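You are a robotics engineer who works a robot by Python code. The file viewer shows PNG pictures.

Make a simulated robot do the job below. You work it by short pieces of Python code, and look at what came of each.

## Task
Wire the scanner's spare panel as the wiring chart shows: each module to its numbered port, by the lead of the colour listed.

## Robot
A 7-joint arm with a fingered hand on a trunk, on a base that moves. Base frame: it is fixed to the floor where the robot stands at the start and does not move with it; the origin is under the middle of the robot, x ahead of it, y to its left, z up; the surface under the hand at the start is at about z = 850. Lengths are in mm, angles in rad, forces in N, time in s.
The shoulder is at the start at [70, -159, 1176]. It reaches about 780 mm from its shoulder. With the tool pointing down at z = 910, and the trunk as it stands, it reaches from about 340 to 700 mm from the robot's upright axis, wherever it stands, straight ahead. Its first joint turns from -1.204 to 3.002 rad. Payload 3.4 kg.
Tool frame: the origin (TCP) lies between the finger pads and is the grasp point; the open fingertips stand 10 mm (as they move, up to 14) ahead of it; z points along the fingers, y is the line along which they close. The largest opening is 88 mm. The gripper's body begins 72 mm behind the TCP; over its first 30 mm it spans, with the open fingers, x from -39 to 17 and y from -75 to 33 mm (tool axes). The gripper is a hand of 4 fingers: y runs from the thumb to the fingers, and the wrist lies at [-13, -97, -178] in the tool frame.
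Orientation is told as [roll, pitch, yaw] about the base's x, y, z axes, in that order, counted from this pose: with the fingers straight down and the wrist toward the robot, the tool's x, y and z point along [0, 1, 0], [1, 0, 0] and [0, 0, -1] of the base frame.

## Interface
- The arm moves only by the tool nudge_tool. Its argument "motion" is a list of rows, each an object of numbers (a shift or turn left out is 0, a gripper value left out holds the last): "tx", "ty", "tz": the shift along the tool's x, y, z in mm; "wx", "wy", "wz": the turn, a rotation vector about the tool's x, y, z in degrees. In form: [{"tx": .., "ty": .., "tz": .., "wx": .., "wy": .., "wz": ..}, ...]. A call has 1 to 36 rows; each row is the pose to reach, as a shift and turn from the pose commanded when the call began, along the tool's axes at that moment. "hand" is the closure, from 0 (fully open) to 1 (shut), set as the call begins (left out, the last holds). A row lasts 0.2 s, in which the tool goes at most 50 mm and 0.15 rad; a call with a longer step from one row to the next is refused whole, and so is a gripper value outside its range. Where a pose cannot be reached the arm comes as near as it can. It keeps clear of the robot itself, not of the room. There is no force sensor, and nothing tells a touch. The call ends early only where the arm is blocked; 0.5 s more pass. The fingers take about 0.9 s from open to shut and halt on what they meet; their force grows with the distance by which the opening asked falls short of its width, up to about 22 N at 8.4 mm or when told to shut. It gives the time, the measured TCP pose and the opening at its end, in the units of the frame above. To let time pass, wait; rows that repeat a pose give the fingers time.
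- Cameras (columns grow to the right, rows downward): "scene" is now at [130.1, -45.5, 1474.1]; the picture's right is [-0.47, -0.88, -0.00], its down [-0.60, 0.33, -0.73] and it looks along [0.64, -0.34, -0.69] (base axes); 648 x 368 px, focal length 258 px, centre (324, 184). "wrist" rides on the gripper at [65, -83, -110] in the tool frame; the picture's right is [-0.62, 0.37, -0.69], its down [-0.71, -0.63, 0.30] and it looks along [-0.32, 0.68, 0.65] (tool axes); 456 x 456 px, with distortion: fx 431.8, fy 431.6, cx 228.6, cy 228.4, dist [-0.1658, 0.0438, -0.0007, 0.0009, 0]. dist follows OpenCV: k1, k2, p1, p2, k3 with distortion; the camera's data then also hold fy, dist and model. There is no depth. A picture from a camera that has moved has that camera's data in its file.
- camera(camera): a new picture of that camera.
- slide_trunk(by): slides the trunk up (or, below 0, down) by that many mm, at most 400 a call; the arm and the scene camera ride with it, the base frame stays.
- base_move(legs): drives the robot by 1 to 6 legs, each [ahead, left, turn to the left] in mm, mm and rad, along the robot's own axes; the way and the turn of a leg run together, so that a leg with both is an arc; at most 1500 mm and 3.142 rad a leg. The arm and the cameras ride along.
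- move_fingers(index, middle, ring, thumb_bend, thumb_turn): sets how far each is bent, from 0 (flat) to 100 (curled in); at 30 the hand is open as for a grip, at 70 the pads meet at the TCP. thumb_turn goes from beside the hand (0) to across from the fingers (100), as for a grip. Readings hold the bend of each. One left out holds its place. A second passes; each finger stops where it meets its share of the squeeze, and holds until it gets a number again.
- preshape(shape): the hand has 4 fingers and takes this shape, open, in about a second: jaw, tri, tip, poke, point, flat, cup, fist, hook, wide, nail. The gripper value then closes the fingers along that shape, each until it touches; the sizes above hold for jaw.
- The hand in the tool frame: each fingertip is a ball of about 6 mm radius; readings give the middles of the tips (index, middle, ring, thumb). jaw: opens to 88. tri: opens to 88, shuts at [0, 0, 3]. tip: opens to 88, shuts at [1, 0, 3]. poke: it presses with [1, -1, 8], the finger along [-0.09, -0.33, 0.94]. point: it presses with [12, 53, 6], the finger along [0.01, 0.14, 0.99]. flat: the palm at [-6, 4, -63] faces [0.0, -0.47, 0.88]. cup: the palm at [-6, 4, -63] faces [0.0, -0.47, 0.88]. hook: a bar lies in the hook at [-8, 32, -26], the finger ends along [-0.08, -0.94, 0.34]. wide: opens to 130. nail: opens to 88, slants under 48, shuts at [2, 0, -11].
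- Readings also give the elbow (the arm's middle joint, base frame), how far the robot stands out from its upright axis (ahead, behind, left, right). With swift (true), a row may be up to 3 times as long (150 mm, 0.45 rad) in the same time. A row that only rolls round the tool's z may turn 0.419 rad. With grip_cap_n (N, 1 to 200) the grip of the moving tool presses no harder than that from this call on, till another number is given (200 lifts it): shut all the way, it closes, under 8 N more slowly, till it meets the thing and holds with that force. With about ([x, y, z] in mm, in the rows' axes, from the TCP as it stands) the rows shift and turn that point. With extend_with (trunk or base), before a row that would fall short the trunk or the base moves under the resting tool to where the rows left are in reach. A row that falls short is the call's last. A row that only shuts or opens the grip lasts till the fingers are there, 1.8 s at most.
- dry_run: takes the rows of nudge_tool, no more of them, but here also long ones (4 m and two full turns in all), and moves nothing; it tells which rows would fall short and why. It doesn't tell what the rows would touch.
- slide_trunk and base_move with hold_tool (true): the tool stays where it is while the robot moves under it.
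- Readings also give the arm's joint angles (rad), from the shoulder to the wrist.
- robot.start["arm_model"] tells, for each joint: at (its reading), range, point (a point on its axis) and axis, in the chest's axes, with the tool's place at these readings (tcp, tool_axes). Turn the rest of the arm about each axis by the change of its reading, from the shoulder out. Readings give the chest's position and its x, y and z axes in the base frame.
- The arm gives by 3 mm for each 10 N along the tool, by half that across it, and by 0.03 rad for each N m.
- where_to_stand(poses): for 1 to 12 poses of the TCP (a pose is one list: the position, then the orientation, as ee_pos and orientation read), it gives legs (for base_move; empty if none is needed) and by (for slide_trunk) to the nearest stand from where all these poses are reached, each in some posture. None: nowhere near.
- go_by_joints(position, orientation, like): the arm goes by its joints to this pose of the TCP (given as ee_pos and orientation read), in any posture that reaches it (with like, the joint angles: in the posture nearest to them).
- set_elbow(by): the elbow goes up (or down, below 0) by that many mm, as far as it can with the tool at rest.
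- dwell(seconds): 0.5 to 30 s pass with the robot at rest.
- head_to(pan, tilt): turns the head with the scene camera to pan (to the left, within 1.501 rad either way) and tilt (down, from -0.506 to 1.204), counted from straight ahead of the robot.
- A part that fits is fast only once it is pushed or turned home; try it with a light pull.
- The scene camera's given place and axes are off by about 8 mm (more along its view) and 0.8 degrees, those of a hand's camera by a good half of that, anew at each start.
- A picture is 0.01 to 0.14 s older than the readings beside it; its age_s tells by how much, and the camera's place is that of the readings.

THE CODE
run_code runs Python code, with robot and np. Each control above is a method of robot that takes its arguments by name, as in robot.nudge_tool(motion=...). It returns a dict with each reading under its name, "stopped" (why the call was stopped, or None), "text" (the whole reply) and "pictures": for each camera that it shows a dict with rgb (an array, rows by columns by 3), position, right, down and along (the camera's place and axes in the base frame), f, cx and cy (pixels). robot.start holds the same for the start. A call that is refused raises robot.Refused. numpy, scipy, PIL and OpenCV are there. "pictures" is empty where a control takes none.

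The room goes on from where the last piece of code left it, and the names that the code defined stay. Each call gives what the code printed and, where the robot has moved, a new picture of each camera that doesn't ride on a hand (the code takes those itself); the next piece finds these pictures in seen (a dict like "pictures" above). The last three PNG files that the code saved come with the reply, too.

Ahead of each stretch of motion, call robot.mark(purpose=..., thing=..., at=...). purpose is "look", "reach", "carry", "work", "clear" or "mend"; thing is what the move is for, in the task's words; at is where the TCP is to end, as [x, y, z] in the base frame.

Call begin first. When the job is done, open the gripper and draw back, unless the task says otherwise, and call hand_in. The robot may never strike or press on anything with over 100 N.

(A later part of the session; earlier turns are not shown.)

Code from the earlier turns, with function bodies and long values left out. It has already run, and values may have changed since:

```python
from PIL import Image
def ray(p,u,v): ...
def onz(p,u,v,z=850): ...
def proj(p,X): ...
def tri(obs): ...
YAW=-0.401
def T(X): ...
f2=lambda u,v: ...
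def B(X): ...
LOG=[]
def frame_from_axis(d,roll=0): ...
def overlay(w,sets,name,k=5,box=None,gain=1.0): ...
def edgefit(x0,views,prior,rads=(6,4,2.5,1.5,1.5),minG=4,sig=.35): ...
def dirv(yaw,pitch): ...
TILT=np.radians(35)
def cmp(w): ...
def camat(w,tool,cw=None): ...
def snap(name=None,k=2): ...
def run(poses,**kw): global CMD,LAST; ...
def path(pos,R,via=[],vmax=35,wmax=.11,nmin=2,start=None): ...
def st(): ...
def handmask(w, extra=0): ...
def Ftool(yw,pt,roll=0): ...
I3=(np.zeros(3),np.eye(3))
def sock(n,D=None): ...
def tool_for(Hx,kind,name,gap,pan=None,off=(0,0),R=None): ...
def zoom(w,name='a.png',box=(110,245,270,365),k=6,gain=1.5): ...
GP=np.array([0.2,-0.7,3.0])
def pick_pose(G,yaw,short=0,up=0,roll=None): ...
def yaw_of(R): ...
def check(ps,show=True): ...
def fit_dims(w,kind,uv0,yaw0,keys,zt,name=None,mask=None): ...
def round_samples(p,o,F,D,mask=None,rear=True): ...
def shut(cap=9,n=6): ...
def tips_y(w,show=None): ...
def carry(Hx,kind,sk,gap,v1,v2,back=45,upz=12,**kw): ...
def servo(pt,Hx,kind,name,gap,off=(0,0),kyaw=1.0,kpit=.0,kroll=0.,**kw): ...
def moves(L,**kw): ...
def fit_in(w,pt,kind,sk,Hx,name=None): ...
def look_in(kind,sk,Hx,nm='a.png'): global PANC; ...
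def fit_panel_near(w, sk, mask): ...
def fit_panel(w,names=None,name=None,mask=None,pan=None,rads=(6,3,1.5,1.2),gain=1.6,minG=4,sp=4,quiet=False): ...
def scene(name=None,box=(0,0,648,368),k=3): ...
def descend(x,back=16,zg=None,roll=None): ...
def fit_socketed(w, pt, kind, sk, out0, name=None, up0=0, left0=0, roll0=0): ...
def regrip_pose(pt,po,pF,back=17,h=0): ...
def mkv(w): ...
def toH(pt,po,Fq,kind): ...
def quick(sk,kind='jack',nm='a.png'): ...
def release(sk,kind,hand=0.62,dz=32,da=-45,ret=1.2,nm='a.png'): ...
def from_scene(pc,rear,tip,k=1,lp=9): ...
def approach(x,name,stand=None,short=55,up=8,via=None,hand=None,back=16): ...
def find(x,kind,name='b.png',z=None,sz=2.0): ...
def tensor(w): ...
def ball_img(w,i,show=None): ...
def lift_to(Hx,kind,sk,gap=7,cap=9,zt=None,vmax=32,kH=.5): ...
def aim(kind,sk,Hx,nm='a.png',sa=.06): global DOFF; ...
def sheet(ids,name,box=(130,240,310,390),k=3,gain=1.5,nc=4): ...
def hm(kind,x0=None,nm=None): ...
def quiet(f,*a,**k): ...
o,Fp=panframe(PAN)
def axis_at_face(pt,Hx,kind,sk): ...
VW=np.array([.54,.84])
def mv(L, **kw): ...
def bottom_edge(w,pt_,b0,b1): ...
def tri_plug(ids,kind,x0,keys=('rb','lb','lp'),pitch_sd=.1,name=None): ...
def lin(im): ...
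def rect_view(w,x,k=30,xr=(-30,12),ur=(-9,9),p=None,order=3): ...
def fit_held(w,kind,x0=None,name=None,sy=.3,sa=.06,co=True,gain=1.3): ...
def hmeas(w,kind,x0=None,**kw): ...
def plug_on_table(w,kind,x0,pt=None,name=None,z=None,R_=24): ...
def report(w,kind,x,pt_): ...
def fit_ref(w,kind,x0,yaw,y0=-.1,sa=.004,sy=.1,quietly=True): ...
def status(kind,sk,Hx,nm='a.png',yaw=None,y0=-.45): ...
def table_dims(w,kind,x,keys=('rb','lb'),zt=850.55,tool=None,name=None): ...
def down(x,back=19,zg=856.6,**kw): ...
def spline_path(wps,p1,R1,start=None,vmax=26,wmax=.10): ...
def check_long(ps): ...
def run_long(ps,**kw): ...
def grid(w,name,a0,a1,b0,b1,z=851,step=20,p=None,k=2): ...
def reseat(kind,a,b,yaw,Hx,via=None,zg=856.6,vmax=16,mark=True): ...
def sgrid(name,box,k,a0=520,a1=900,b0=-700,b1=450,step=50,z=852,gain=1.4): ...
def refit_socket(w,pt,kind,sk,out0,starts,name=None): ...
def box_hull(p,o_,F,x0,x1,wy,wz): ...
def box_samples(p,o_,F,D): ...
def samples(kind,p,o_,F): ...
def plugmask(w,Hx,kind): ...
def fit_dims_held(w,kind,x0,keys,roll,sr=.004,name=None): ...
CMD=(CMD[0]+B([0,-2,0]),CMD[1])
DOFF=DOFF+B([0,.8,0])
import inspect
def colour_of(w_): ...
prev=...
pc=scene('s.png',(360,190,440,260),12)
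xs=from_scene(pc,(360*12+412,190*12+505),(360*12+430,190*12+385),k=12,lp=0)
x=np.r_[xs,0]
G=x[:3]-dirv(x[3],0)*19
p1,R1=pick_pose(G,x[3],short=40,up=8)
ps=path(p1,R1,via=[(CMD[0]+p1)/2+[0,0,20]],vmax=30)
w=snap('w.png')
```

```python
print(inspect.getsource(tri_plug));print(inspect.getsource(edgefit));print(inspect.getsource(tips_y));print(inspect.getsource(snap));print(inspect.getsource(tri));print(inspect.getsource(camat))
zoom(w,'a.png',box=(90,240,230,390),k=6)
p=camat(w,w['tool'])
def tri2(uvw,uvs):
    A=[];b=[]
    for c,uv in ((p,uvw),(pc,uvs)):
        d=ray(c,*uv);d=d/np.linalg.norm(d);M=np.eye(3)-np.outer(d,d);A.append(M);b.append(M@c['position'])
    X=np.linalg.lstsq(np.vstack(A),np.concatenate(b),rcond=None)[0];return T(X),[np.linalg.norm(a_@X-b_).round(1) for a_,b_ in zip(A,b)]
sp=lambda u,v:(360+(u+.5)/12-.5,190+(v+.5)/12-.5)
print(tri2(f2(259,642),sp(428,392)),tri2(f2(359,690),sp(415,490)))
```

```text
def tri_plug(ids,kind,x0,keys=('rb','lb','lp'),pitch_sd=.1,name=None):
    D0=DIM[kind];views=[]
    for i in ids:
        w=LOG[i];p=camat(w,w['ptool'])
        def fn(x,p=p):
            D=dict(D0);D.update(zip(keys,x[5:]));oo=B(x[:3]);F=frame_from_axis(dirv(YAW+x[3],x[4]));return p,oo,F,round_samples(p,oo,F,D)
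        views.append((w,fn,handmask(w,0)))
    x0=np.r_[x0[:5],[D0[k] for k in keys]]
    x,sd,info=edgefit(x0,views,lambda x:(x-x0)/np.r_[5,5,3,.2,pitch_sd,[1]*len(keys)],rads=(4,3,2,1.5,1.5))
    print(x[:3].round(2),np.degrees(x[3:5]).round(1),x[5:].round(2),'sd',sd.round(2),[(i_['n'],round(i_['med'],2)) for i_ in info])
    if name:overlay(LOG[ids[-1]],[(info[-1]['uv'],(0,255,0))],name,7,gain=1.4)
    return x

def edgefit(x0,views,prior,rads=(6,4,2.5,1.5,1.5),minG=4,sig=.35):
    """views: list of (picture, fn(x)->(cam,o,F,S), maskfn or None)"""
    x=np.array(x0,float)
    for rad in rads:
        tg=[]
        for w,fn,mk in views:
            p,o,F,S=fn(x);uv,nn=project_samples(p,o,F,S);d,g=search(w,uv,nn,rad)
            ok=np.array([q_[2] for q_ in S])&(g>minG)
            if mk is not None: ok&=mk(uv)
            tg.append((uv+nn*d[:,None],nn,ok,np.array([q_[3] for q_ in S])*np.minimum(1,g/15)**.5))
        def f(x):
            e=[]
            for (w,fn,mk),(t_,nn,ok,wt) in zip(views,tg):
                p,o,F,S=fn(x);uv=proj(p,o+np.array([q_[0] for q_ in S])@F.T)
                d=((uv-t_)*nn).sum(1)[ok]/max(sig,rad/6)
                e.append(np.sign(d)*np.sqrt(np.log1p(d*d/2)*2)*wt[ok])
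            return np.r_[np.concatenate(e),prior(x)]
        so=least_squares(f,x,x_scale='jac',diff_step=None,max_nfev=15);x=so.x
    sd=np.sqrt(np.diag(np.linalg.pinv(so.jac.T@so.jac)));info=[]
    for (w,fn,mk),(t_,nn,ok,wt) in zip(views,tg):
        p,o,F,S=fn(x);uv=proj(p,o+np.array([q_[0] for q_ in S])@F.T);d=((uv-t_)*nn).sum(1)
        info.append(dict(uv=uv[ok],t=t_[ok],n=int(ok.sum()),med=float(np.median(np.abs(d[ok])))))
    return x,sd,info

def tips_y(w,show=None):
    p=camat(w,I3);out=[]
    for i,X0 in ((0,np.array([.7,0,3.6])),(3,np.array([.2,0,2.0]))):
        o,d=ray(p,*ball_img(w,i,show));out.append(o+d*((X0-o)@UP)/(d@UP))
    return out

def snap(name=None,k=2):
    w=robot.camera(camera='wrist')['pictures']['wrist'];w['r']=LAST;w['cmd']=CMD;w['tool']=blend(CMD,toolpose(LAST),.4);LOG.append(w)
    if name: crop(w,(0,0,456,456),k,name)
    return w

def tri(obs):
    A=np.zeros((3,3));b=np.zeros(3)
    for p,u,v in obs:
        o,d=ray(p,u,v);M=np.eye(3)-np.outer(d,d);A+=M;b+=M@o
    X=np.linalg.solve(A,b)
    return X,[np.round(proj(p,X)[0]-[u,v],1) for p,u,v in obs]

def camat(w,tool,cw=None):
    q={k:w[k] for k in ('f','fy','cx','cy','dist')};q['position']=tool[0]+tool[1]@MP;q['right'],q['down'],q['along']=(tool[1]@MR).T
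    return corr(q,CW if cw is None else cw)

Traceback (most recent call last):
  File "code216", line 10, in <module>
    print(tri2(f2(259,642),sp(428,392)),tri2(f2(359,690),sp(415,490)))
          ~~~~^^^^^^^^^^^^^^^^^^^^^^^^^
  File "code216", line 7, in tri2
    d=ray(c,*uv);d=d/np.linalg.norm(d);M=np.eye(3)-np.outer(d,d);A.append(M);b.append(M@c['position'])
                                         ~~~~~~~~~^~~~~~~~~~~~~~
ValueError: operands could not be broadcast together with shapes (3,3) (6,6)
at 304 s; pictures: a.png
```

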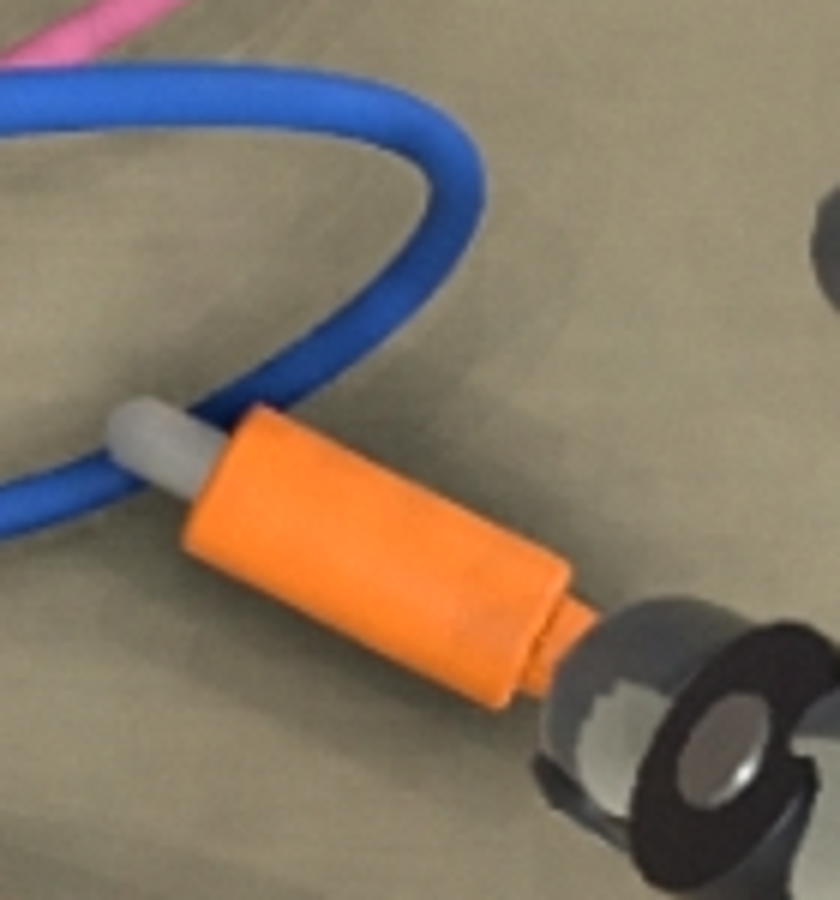

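```python
for uvw,uvs in ((f2(259,642),sp(428,392)),(f2(359,690),sp(415,490))):
    X,e=tri([(p,*uvw),(pc,*uvs)]);print(T(X).round(1),e)
def plug_free(w,kind,x0,pt=None,name=None,sz=6,spit=.3):
    p=camat(w,pt or w['tool']);mk=handmask(w)
    def fn(x):
        oo=B(x[:3]);F=frame_from_axis(dirv(YAW+x[3],x[4]),x[5] if len(x)>5 else 0);return p,oo,F,samples(kind,p,oo,F)
    x,sd,info=edgefit(x0,[(w,fn,mk)],lambda x:(x-x0)/np.array([10,10,sz,.3,spit,.3])[:len(x)],rads=(5,3,2.5,1.5,1.5))
    if name:overlay(w,[(info[0]['uv'],(0,255,0))],name,6,gain=1.3)
    print('plug',x[:3].round(1),'yaw,pitch',np.degrees(x[3:]).round(1),'sd',sd[:3].round(1),np.degrees(sd[3:]).round(1),'n',info[0]['n'],'med',round(info[0]['med'],2));return x,info[0]['med']
for z1,z2 in ((858,858),(862,866),(865,861)):
    a=T(onz(p,*f2(259,642),z1));b=T(onz(p,*f2(359,690),z2));d=(a-b)/np.linalg.norm(a-b)
    x,med=plug_free(w,'orange',np.r_[a,np.arctan2(d[1],d[0]),np.arcsin(d[2])],name='a.png')
```

```text
[761.8  39.  860.5] [array([0. , 1.8]), array([ 0.3, -0.1])]
[739.1  46.8 854.8] [array([-0.1,  4.3]), array([ 0.6, -0.2])]
plug [763.   35.4 856.1] yaw,pitch [-24.1  -0.3] sd [0.1 0.3 0.7] [0.6 1.4] n 64 med 0.12
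plug [762.9  35.4 856.2] yaw,pitch [-24.1  -0.3] sd [0.1 0.3 0.7] [0.6 1.4] n 64 med 0.12
plug [763.2  36.8 859.3] yaw,pitch [-20.6   7.4] sd [0.1 0.3 0.7] [0.7 1.4] n 68 med 0.25
at 304 s; pictures: a.png
```

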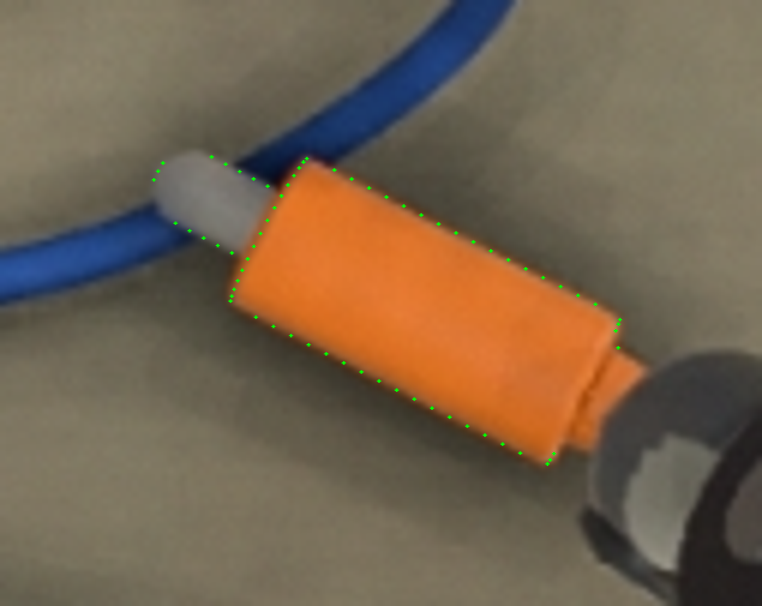

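```python
x,med=plug_on_table(w,'orange',np.r_[762.9,35.4,856.3,np.radians(-24.1),0],R_=6)
d_=w['tool'][0]-CMD[0];d_[2]=0;CMD=(CMD[0]+d_,CMD[1])
down(x,back=18.5,zg=855.6)
def centring(x,kind,name='a.png'):
    w=snap();x2,med=plug_on_table(w,kind,x,name=name,R_=8)
    a_,b_=tips_y(w);pt=w['tool'];Fq=frame_from_axis(dirv(x2[3],0))
    print('I',(Fq.T@(T(pt[0]+pt[1]@a_)-x2[:3])).round(1),'T',(Fq.T@(T(pt[0]+pt[1]@b_)-x2[:3])).round(1),'hand yaw',np.degrees(yaw_of(CMD[1])).round(1));return x2
x2=centring(x,'orange')
```

```text
plug [763.   35.5 856.4] yaw,pitch [-24.  -0.] n 65 med 0.12
t 305.0 cmd [744.   43.  857.9] ee-cmd [-0.   1.   2.9] [-0.006 -0.001 -0.002] gap 25.6 tips [0.2, 17.8, 3.1] [0.6, -19.3, 2.4] q [1.94 0.43 0.51 1.75 1.28 1.33 0.4 ]
plug [762.4  37.7 856.9] yaw,pitch [-23.7   1.9] n 65 med 0.13
I [-17.1 -19.6  -1.2] T [-18.2  18.4   1.6] hand yaw -24.0
at 305 s; pictures: scene, a.png
```

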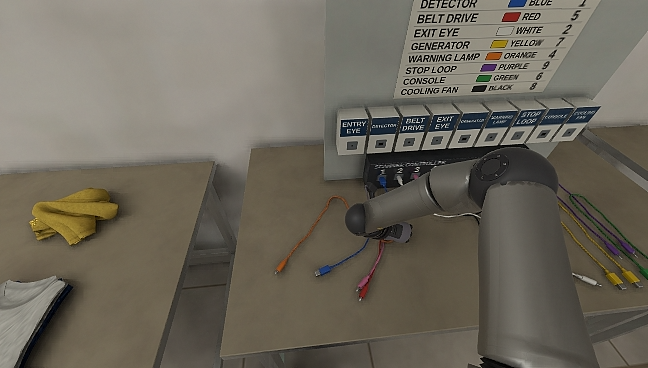

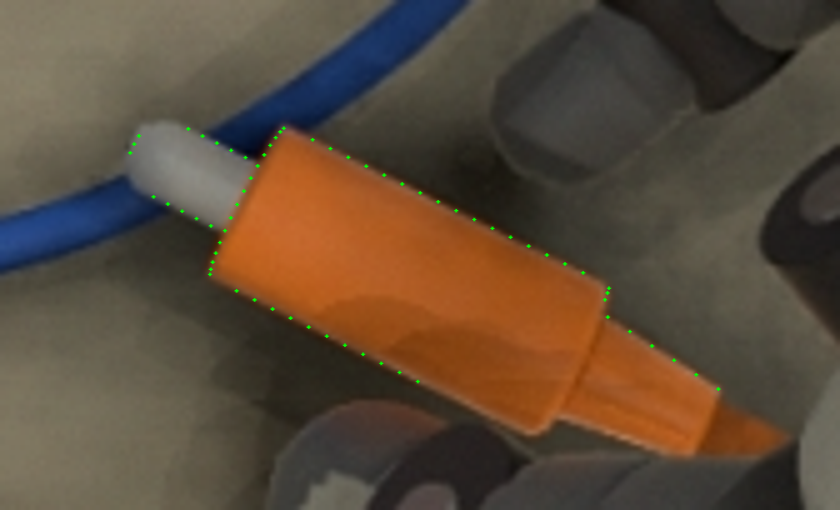

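```python
shut(9,5);H=hm('orange',None,'a.png')
```

```text
t 307.3 cmd [744.   43.  857.9] ee-cmd [-0.1  1.1  2.4] [-0.002  0.001 -0.   ] gap 3.9 tips [0.8, 6.2, 4.1] [0.1, -12.1, 2.2] q [1.94 0.43 0.51 1.75 1.28 1.33 0.4 ]
uI 8.24 uT -7.20 SUM 1.05 diff 15.44 mid [-17.5  -0.2   0.6] ang [-3.3 -0. ] I [0.9 6.1 3.7] T [ -0.3 -12.6   1.6]
at 307 s; pictures: scene, a.png
```

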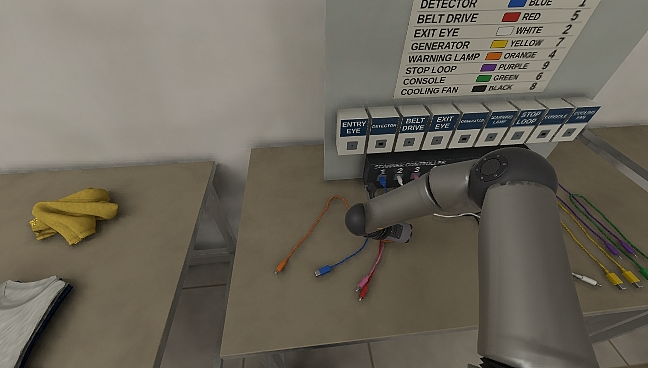

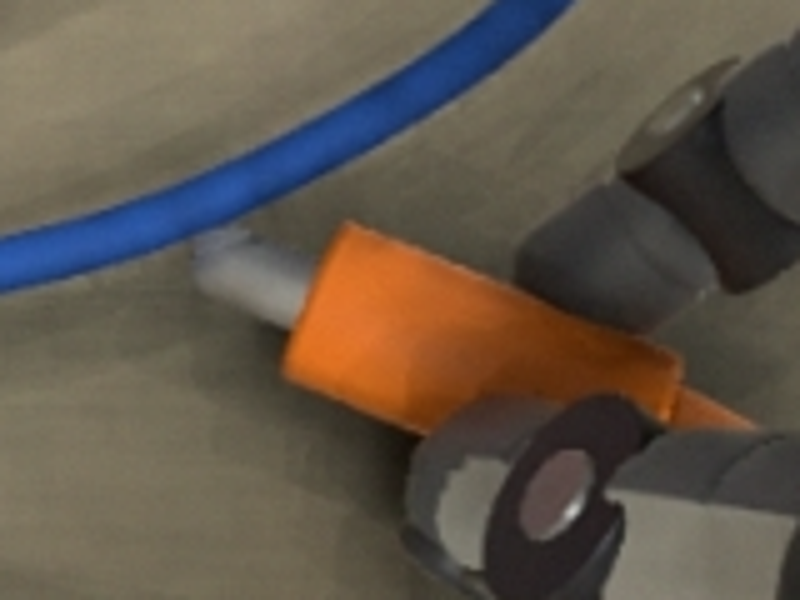

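```python
p1,R1=tool_for(H,'orange','p4',10)
print(T(p1),np.degrees(yaw_of(R1)))
ps=spline_path([(738,45,872,-23),(735,30,902,-19),(755,-50,914,-8),(815,-108,910,None)],p1,R1,CMD,vmax=17,wmax=.08)
robot.mark(purpose='carry',thing='orange lead plug to port 4',at=p1.tolist())
if check(ps):
    run(ps);st();H=hm('orange',H,None);H,pt,e=aim('orange','p4',H,'a.png');print(DOFF)
    snap('w.png')
```

```text
[ 867.119 -117.069  903.798] -3.2604006039595226
19 rows; every row is in reach | model end q [ 1.95  0.62  0.35  1.24  1.18  0.79 -0.33] margin 0.57
t 312.3 cmd [ 867.1 -117.1  903.8] ee-cmd [-1.6  0.3  1.7] [ 0.003 -0.003 -0.004] gap 3.7 tips [0.6, 7.6, 4.6] [-0.1, -12.4, 2.6] q [ 1.96  0.62  0.35  1.26  1.17  0.81 -0.32]
uI 8.57 uT -7.21 SUM 1.35 diff 15.78 mid [-17.9   0.5   2.1] ang [-1.7  2.8] I [1.  6.5 3.8] T [ -0.4 -12.6   1.6]
held [13.34 -3.2  15.13] yaw,pitch(,roll) [-2.1  2.1] mid in plug [-17.9   0.5   2. ] span 19.1 n 48 med 0.27
panel p3 p9 tool corr [-0.22  1.07  0.59] [-0.002 -0.001 -0.003] sd [0.06 0.09 0.2 ] n,med (266, 0.08)
tip rel socket (in,left,up) [-10.53  -0.45  -1.11] axis left,up deg [-1.5 -2.1] roll 0.1
[0.477 0.902 0.249]
at 312 s; pictures: scene, a.png, w.png
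```

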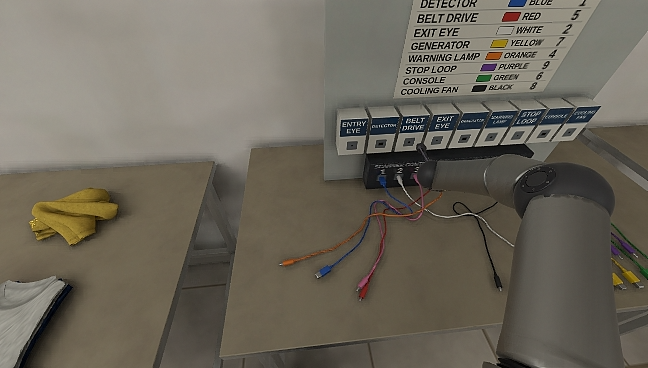

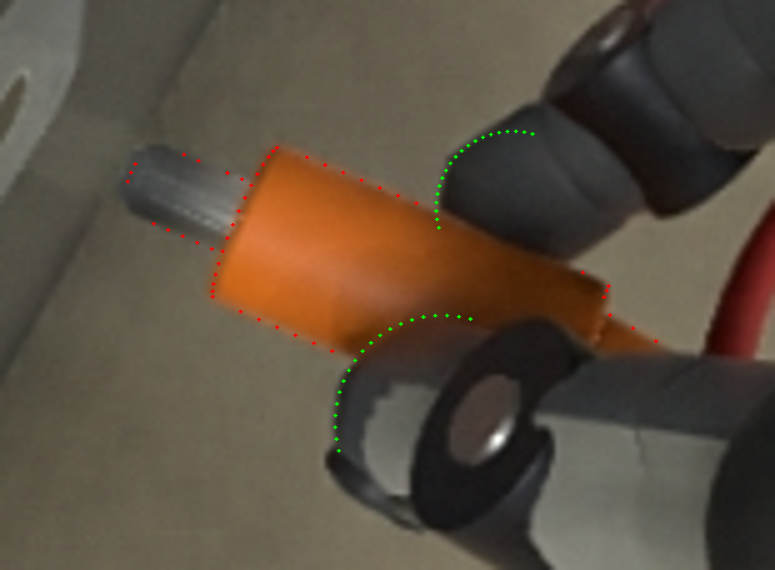

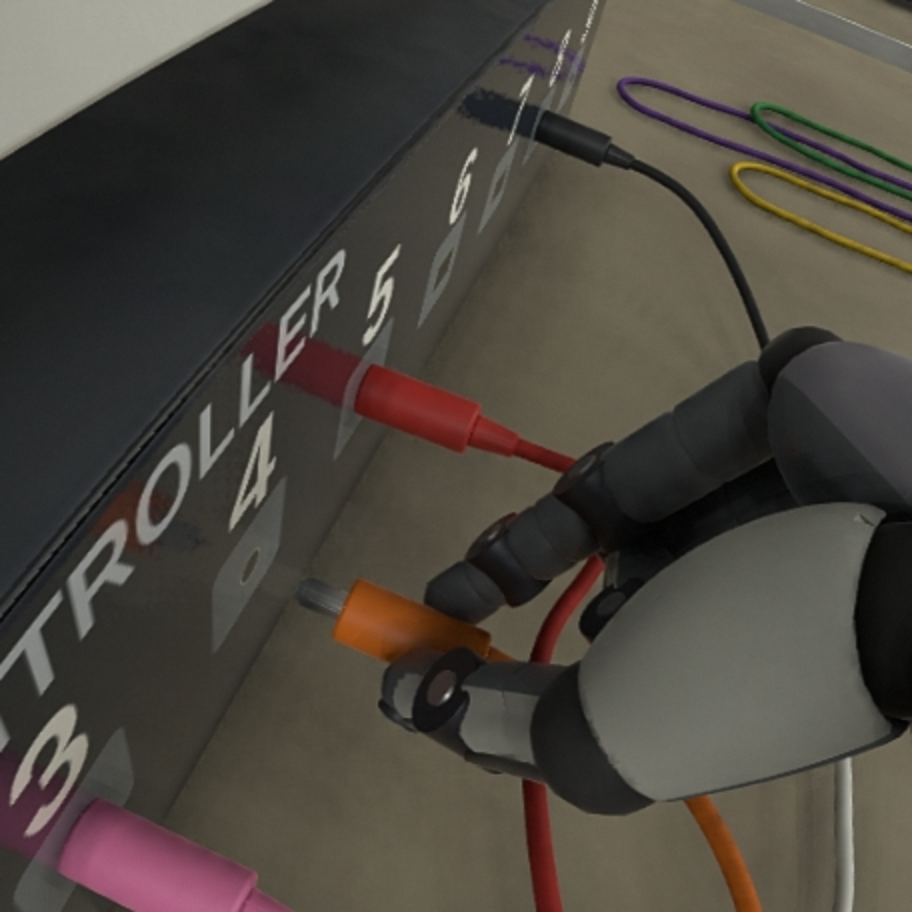

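```python
robot.mark(purpose='work',thing='push orange plug into port 4',at=tool_for(H,'orange','p4',-9)[0].tolist())
servo(pt,H,'orange','p4',1.0,off=VW*-0.7,kyaw=.5,vmax=5,nmin=3);H,pt=status('orange','p4',H,'a.png')
```

```text
t 313.6 depth -0.6 view -1.70 perp 2.49 ang [-3.5 -1. ] | SUM 1.63 diff 15.71 back 17.8 | lag [-0.7 -0.8  1.1] mid vs axis [-1.1  2.3] I [1.  6.1 3.8] T [  0.2 -13.    2. ]
at 314 s; pictures: scene, a.png
```

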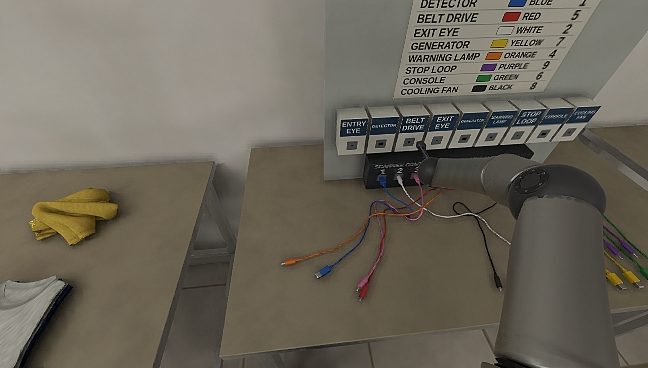

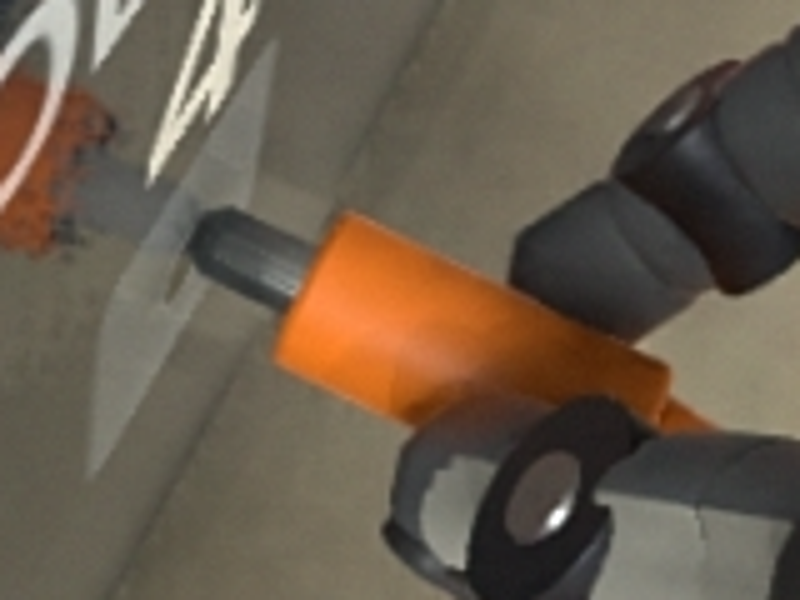

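```python
mv([(-0.2,0.5,-1.5),(0,0.9,-2.4)]);H,pt=status('orange','p4',H,'a.png')
```

```text
t 314.6 depth -0.9 view -1.69 perp -0.14 ang [-2.9 -0.8] | SUM 2.60 diff 14.77 back 17.6 | lag [-0.9 -1.   1.3] mid vs axis [0.9 1.9] I [1.2 5.9 3.9] T [  0.2 -12.1   2. ]
at 315 s; pictures: scene, a.png
```

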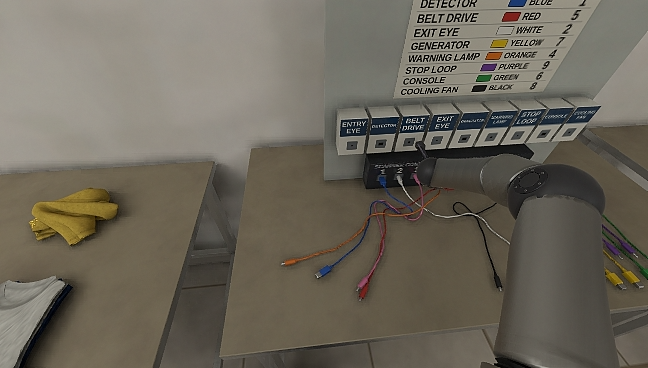

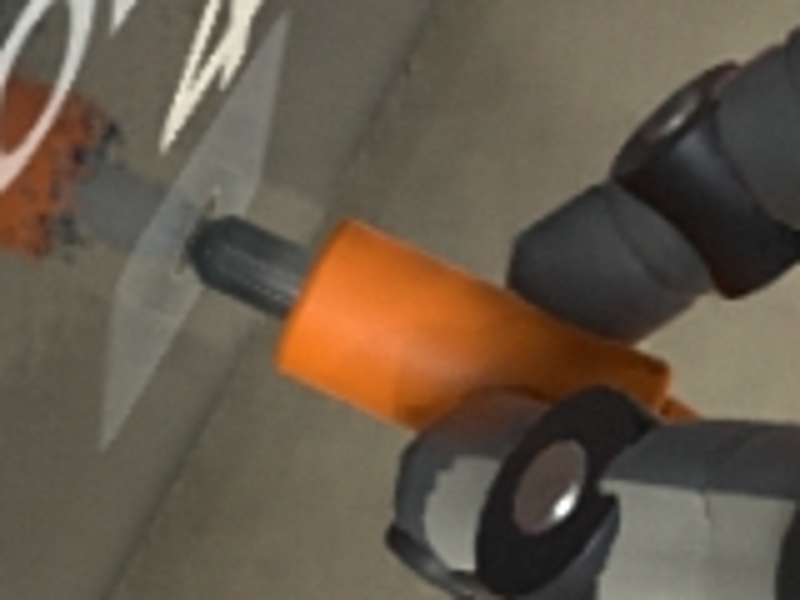

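```python
mv([(1.0,0.4,0),(2.5,0.4,0),(4.0,0.3,0)]);H,pt=status('orange','p4',H,'a.png')
```

```text
t 316.8 depth 7.0 view 3.00 perp 5.54 ang [-3.9  6.4] | SUM -0.77 diff -1.59 back 23.4 | lag [-0.5 -0.8  1.2] mid vs axis [-1.3  2. ] I [ 1.2 -0.8  3.9] T [-3.  -0.1 -0.2]
at 317 s; pictures: scene, a.png
```

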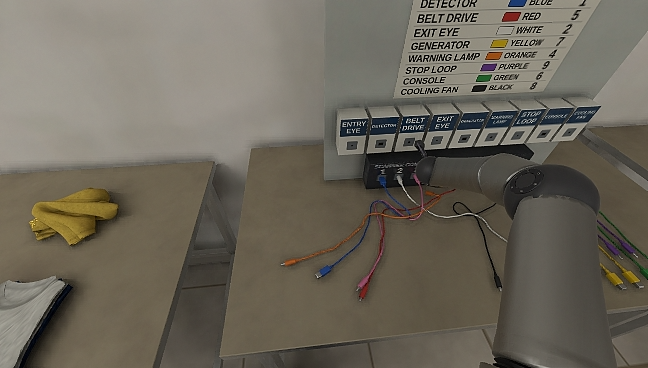

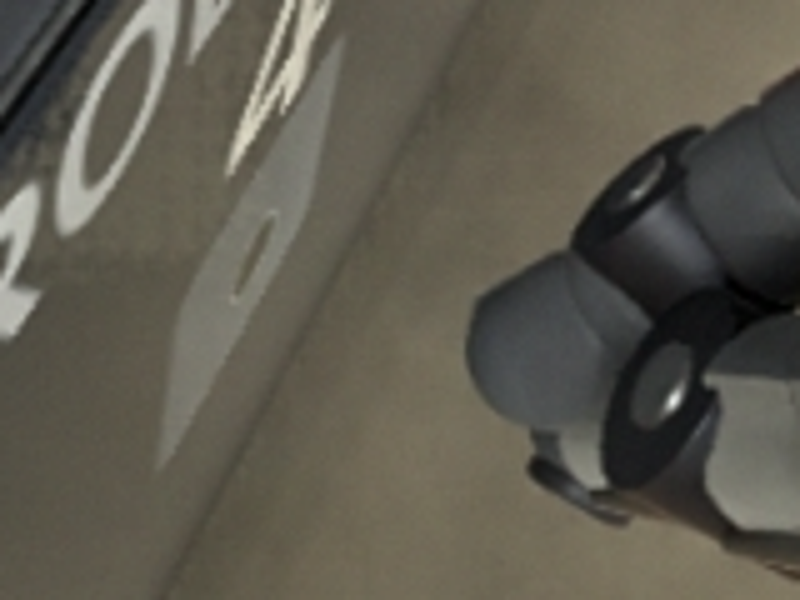

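```python
n=len(LOG);print(n)
for i in range(n-7,n):
    r=LOG[i]['r'];print(i,r['t'],r['fingertips'][0],r['fingertips'][3],r['bend'],r['finger_gap'],LOG[i].get('age_s'))
ids=[i for i in range(n-7,n) if LOG[i]['r']['t'] in(307.3,312.3,313.6,314.6)]
ids=[ids[0],ids[1],ids[-2],ids[-1]]
ims=[Image.fromarray(np.clip(LOG[i]['rgb']*1.6,0,255).astype(np.uint8)).crop((130,250,290,375)).resize((800,625),Image.BICUBIC) for i in ids]
S=Image.new('RGB',(1600,1250));[S.paste(im,(800*(j%2),625*(j//2))) for j,im in enumerate(ims)];S.save('a.png')
w=snap('w.png')
```

```text
166
159 307.3 [0.8, 6.2, 4.1] [0.1, -12.1, 2.2] [67.0, 100.0, 100.0, 66.0, 100.0] 3.9 0.037
160 312.3 [0.6, 7.6, 4.6] [-0.1, -12.4, 2.6] [66.0, 99.0, 100.0, 66.0, 100.0] 3.7 0.037
161 312.3 [0.6, 7.6, 4.6] [-0.1, -12.4, 2.6] [66.0, 99.0, 100.0, 66.0, 100.0] 3.7 0.037
162 312.3 [0.6, 7.6, 4.6] [-0.1, -12.4, 2.6] [66.0, 99.0, 100.0, 66.0, 100.0] 3.7 0.037
163 313.6 [0.8, 7.2, 4.3] [0.7, -12.3, 2.4] [66.0, 99.0, 100.0, 65.0, 100.0] 4.7 0.037
164 314.6 [0.8, 7.2, 4.3] [-0.8, -12.1, 3.6] [67.0, 99.0, 100.0, 67.0, 100.0] 2.7 0.037
165 316.8 [1.7, -0.9, 2.1] [-5.0, -0.6, 1.7] [71.0, 97.0, 99.0, 70.0, 100.0] 0.0 0.027
at 319 s; pictures: a.png, w.png
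```

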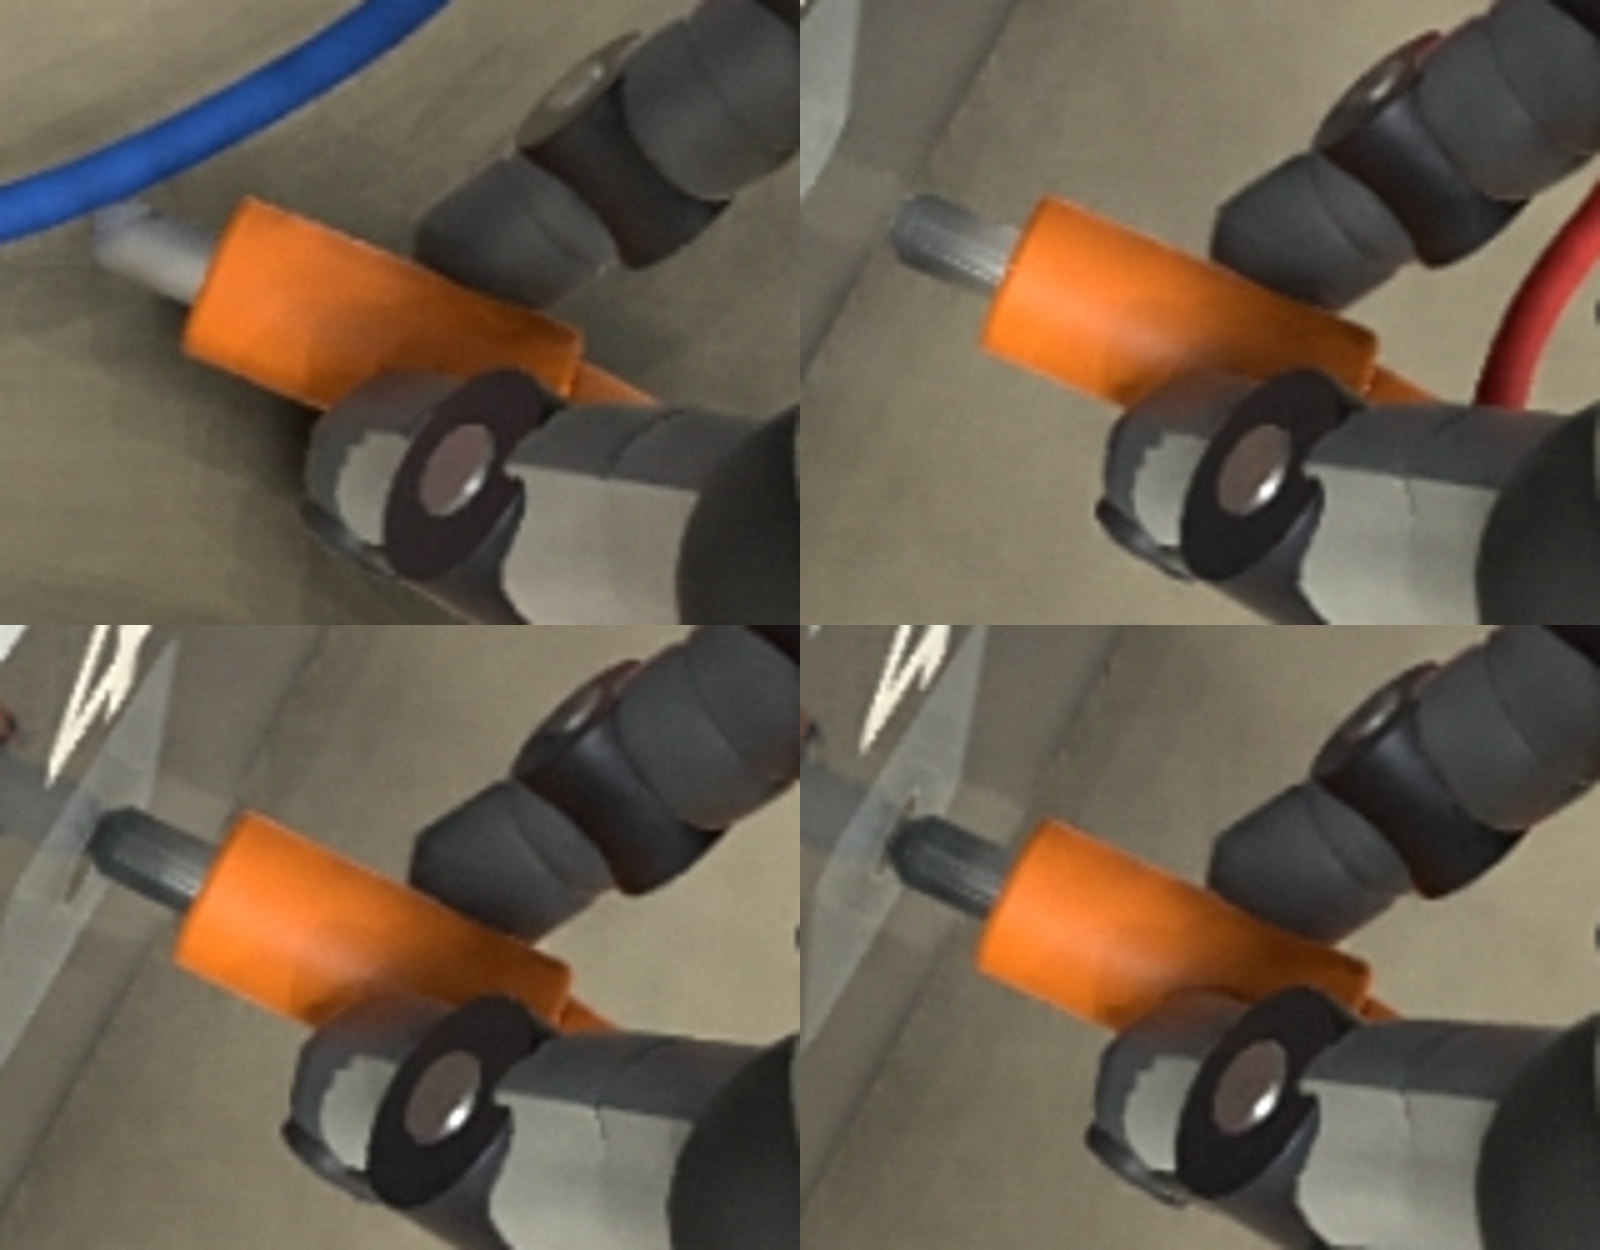

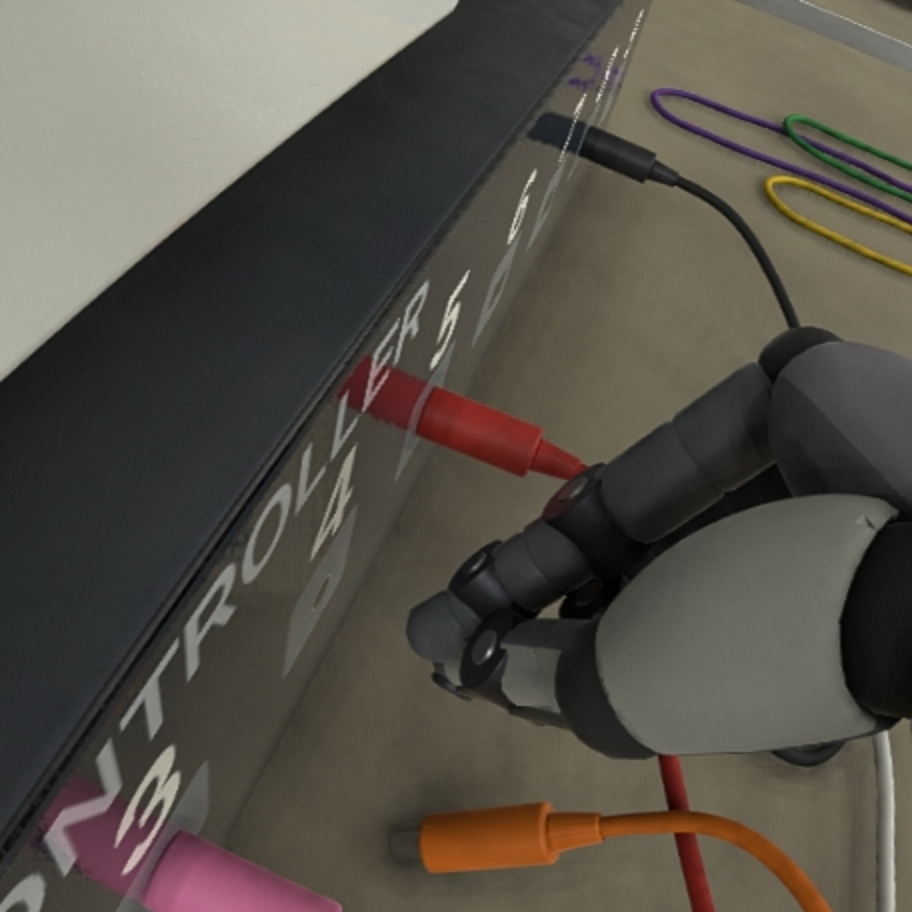

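```python
def status_of(i,kind,sk,Hx=None):
    w_=LOG[i];x_,uI,uT,e,a,b=hmeas(w_,kind,Hx);pt_=quiet(fit_panel_near,w_,sk,plugmask(w_,x_,kind))
    LOG.append(w_);dp,av,au,dd,c=axis_at_face(pt_,x_,kind,sk);LOG.pop()
    mid=Fp.T@(pt_[0]+pt_[1]@(a+b)/2-o)-sock(sk);S=uI+uT
    print(i,w_['r']['t'],kind,'depth %5.1f view %5.2f perp %5.2f'%(dp,av,au),'ang',dd.round(1),'SUM %5.2f'%S,'span %.1f'%(a[1]-b[1]),'back %.1f'%-e[0],'hfit %.1f'%e[2],'mid',mid.round(1),'axis@pinch up %.1f'%(mid[2]-(S/1.1-.7)),'lag',(Fp.T@(pt_[0]-w_['cmd'][0])).round(1))
for ids,kind,sk in (([10,11],'barrel','p8'),([23,24,25,26,27],'barrel','p8'),([34,35,36],'jack','p2'),([41,42,43],'jack','p2'),([69,70],'red','p5'),([80,82,83,85],'red','p5'),([96,97,98,99,100,101,102,103],'red','p5'),([123,124,125,126,127,128],'pink','p3'),([161,163,164],'orange','p4')):
    for i in ids:
        try: status_of(i,kind,sk)
        except Exception as ex: print(i,'err',ex)
    print()
```

```text
10 30.1 barrel depth -15.0 view -2.70 perp  0.51 ang [0.4 0.3] SUM  3.70 span 18.2 back 14.9 hfit 3.2 mid [-38.9  -2.2   1. ] axis@pinch up -1.7 lag [ 0.7 -0.5 -0.2]
11 32.8 barrel depth  -2.0 view -1.40 perp -0.88 ang [-0.2  1.1] SUM  3.80 span 18.2 back 14.9 hfit 3.3 mid [-26.   -0.1   1.1] axis@pinch up -1.6 lag [ 0.3  0.3 -1.1]

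23 50.9 barrel depth  -4.9 view  1.86 perp  0.28 ang [0.2 0.7] SUM  0.50 span 20.3 back 15.9 hfit 0.8 mid [-29.8   0.9   2.3] axis@pinch up 2.5 lag [0.3 0.8 0.6]
24 52.1 barrel depth  -0.9 view  0.01 perp -0.38 ang [ 0.1 -0.6] SUM  0.79 span 19.7 back 15.8 hfit 1.0 mid [-25.8   0.5   1.1] axis@pinch up 1.1 lag [0.5 0.6 0.6]
25 53.3 barrel depth   1.8 view -0.67 perp  0.02 ang [4.  0.8] SUM  1.70 span 19.2 back 15.5 hfit 1.7 mid [-22.7  -1.9   0.8] axis@pinch up -0.1 lag [-1.  -0.6  0.2]
26 54.6 barrel depth   3.3 view -0.95 perp -0.01 ang [1.8 0. ] SUM  2.82 span 18.0 back 14.8 hfit 2.6 mid [-20.6  -1.2   1.7] axis@pinch up -0.1 lag [-2.5 -0.6  1.2]
27 55.8 barrel depth   4.3 view -0.69 perp -0.09 ang [4.4 4.7] SUM  2.80 span 17.9 back 13.6 hfit 2.9 mid [-18.4  -1.6   0.7] axis@pinch up -1.1 lag [-6.6 -1.3  1.6]

34 75.9 jack depth  -9.1 view  2.25 perp -0.60 ang [3.  8.2] SUM  3.59 span 20.1 back 15.4 hfit 3.4 mid [-38.9   0.2   0.7] axis@pinch up -1.8 lag [-0.3  0.7 -0. ]
35 77.4 jack depth  -1.6 view -0.26 perp  0.39 ang [0.5 8.3] SUM  3.78 span 20.2 back 15.4 hfit 3.7 mid [-31.4  -0.6  -0.6] axis@pinch up -3.3 lag [-0.7  0.4  0.4]
36 78.8 jack depth   2.2 view -1.02 perp  0.18 ang [-2.   1.7] SUM  4.15 span 19.4 back 15.3 hfit 3.7 mid [-27.3   0.2   2.2] axis@pinch up -0.9 lag [-1.8  0.8 -0.3]

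41 89.8 jack depth  -6.0 view  1.31 perp -2.23 ang [4.  2.6] SUM  3.04 span 19.0 back 15.4 hfit 3.0 mid [-35.6   0.6   1.6] axis@pinch up -0.5 lag [0.1 0.5 0.2]
42 90.9 jack depth  -1.2 view -0.22 perp  0.83 ang [-0.5  1.6] SUM  3.40 span 18.6 back 15.5 hfit 3.4 mid [-31.   -0.4   2.8] axis@pinch up 0.4 lag [-0.1  0.   0.2]
43 92.1 jack depth   2.7 view -0.95 perp  0.07 ang [-2.1 -1.8] SUM  3.59 span 18.8 back 15.5 hfit 3.5 mid [-26.8   0.5   3.6] axis@pinch up 1.0 lag [-0.8 -0.1  0.2]

69 143.9 red depth  -6.5 view -1.37 perp  0.34 ang [-1.1 -0.4] SUM  2.39 span 18.6 back 14.7 hfit 2.1 mid [-30.3  -0.7   1.3] axis@pinch up -0.2 lag [-0.3  0.3 -0.6]
70 145.0 red depth  -1.4 view  0.41 perp  0.11 ang [-0.3 -1.5] SUM  2.48 span 18.6 back 14.7 hfit 2.3 mid [-25.2   0.3   3.4] axis@pinch up 1.8 lag [-0.9  0.4 -0. ]

80 161.0 red depth  -5.8 view  2.00 perp  0.60 ang [2.1 2.9] SUM  2.84 span 19.9 back 17.7 hfit 3.0 mid [-32.7  -0.2   3.7] axis@pinch up 1.8 lag [-0.6  0.6  0.8]
82 162.0 red depth  -0.9 view  0.17 perp -0.48 ang [0.6 2.9] SUM  2.81 span 19.9 back 17.7 hfit 3.1 mid [-27.8   0.5   1.6] axis@pinch up -0.2 lag [-1.3  0.9  0.5]
83 162.7 red depth   0.7 view -1.97 perp -0.14 ang [-0.1 -1.8] SUM  3.56 span 19.3 back 17.2 hfit 3.8 mid [-25.5  -0.6   2.8] axis@pinch up 0.3 lag [-2.3  0.3  1.3]
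85 164.1 red depth   1.1 view -1.08 perp -0.14 ang [1.6 3.2] SUM  4.06 span 18.8 back 16.7 hfit 3.9 mid [-24.8  -1.1   1.6] axis@pinch up -1.4 lag [-1.9  0.3  1.1]

96 184.5 red depth  -5.4 view -0.34 perp -0.16 ang [0.3 0.9] SUM  2.15 span 20.7 back 18.9 hfit 2.5 mid [-33.5   0.1   1.7] axis@pinch up 0.4 lag [-0.5  0.5  0.5]
97 185.5 red depth   0.1 view -1.19 perp -0.15 ang [-1.3 -1. ] SUM  2.14 span 20.7 back 18.7 hfit 2.4 mid [-27.7   0.4   1.7] axis@pinch up 0.5 lag [-1.7  1.   0.7]
98 186.5 red depth   0.2 view -1.99 perp -0.09 ang [-0.4 -0.6] SUM  2.16 span 20.7 back 18.4 hfit 2.5 mid [-27.3  -0.5   1.1] axis@pinch up -0.2 lag [-2.1  0.9  1. ]
99 187.5 red depth   1.2 view -1.42 perp -0.04 ang [1.5 0.5] SUM  2.36 span 20.6 back 18.3 hfit 2.7 mid [-26.2  -1.1   1.2] axis@pinch up -0.2 lag [-1.9  0.6  1.2]
100 188.6 red depth   2.2 view -1.11 perp -0.05 ang [2.2 3.9] SUM  2.88 span 19.7 back 17.3 hfit 3.4 mid [-24.4  -1.1   0.8] axis@pinch up -1.1 lag [-2.3  0.4  0.9]
101 189.4 red depth   2.4 view -0.94 perp  0.00 ang [0.5 0.9] SUM  2.98 span 19.8 back 17.1 hfit 3.1 mid [-23.8  -0.6   1.9] axis@pinch up -0.1 lag [-3.  -0.   1.3]
102 190.1 red depth   3.4 view -1.00 perp  0.03 ang [1.2 0.9] SUM  2.54 span 20.0 back 16.7 hfit 3.0 mid [-22.5  -0.6   1.8] axis@pinch up 0.2 lag [-3.6 -0.6  1.6]
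103 190.7 red depth   4.1 view -0.58 perp -0.08 ang [0.3 2.4] SUM  2.70 span 19.9 back 16.1 hfit 2.9 mid [-21.2  -0.1   1.5] axis@pinch up -0.3 lag [-5.2 -0.7  1.9]

123 235.8 pink depth  -6.9 view -3.33 perp  2.09 ang [-5.1 -1. ] SUM  4.72 span 19.5 back 16.3 hfit 3.9 mid [-37.3  -1.1   2.7] axis@pinch up -0.9 lag [-0.4  0.1  1.3]
124 237.3 pink depth  -1.5 view -1.02 perp -0.01 ang [-1.8 -1.8] SUM  4.86 span 19.5 back 16.5 hfit 4.1 mid [-32.1   0.1   4.2] axis@pinch up 0.5 lag [-0.5  0.4  1.8]
125 238.1 pink depth   0.9 view  0.17 perp -0.08 ang [-1.1 -0.7] SUM  4.61 span 19.8 back 16.5 hfit 3.7 mid [-29.8   0.4   4.2] axis@pinch up 0.7 lag [-1.4  0.4  1.6]
126 239.1 pink depth   2.9 view  0.24 perp  0.03 ang [-0.5  0.2] SUM  4.56 span 19.8 back 16.1 hfit 3.8 mid [-27.4   0.    3.9] axis@pinch up 0.5 lag [-1.4  0.   1.6]
127 240.0 pink depth   4.0 view -0.21 perp -0.05 ang [-1.7  0.4] SUM  4.71 span 19.6 back 15.6 hfit 3.8 mid [-25.8   0.3   3.5] axis@pinch up -0.1 lag [-2.4  0.2  2.2]
128 240.9 pink depth   6.8 view -1.65 perp -0.13 ang [-2.5 -0.7] SUM  4.73 span 19.6 back 15.6 hfit 3.8 mid [-23.   -0.2   2.7] axis@pinch up -0.9 lag [-1.6 -0.5  2.2]

161 312.3 orange depth -10.5 view -1.52 perp -0.17 ang [-1.9 -2.5] SUM  1.36 span 19.1 back 17.9 hfit 2.1 mid [-37.4   0.7   1.9] axis@pinch up 1.4 lag [-0.9  1.2  1.3]
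163 313.6 orange depth  -0.5 view -1.64 perp  2.49 ang [-3.5 -0.8] SUM  1.64 span 19.1 back 17.8 hfit 2.0 mid [-27.4  -1.1   2.3] axis@pinch up 1.5 lag [-0.7 -0.8  1.1]
164 314.6 orange depth  -0.9 view -2.09 perp -0.02 ang [-3.6 -1. ] SUM  2.76 span 18.0 back 17.7 hfit 3.2 mid [-27.5   0.9   1.9] axis@pinch up 0.0 lag [-0.9 -1.   1.3]
at 319 s; pictures: none, as the robot has not moved
```

```python
w=LOG[-1];pt=fit_panel(w,rads=(5,3,1.5,1.2));p=camat(w,pt)
a=T(onz(p,*f2(422,843),856.5));b=T(onz(p,*f2(553,833),856.5));print(a,b)
x,med=plug_on_table(w,'orange',np.r_[a,np.arctan2(*(a-b)[1::-1]),0],pt=pt,R_=6,name='a.png')
for nm,uv,z in (('red',(665,760),853),('red',(700,900),853),('orange',(680,822),857),('orange',(760,845),857),('orange',(820,905),857),('white',(885,800),853)):print(nm,T(onz(p,*f2(*uv),z)).round())
pc=scene('s.png',(350,150,500,250),8)
```

```text
panel p3 p9 tool corr [-0.12 -0.56  0.46] [-0.001 -0.    -0.002] sd [0.06 0.16 0.32] n,med (269, 0.15)
[869.467 -95.661 856.5  ] [ 844.024 -109.009  856.5  ]
plug [867.8 -95.8 858.2] yaw,pitch [27.8 -1.7] n 59 med 0.33
red [ 822. -139.  853.]
red [ 808. -109.  853.]
orange [ 817. -123.  857.]
orange [ 797. -125.  857.]
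orange [ 781. -116.  857.]
white [ 763. -151.  853.]
at 321 s; pictures: a.png, s.png
```

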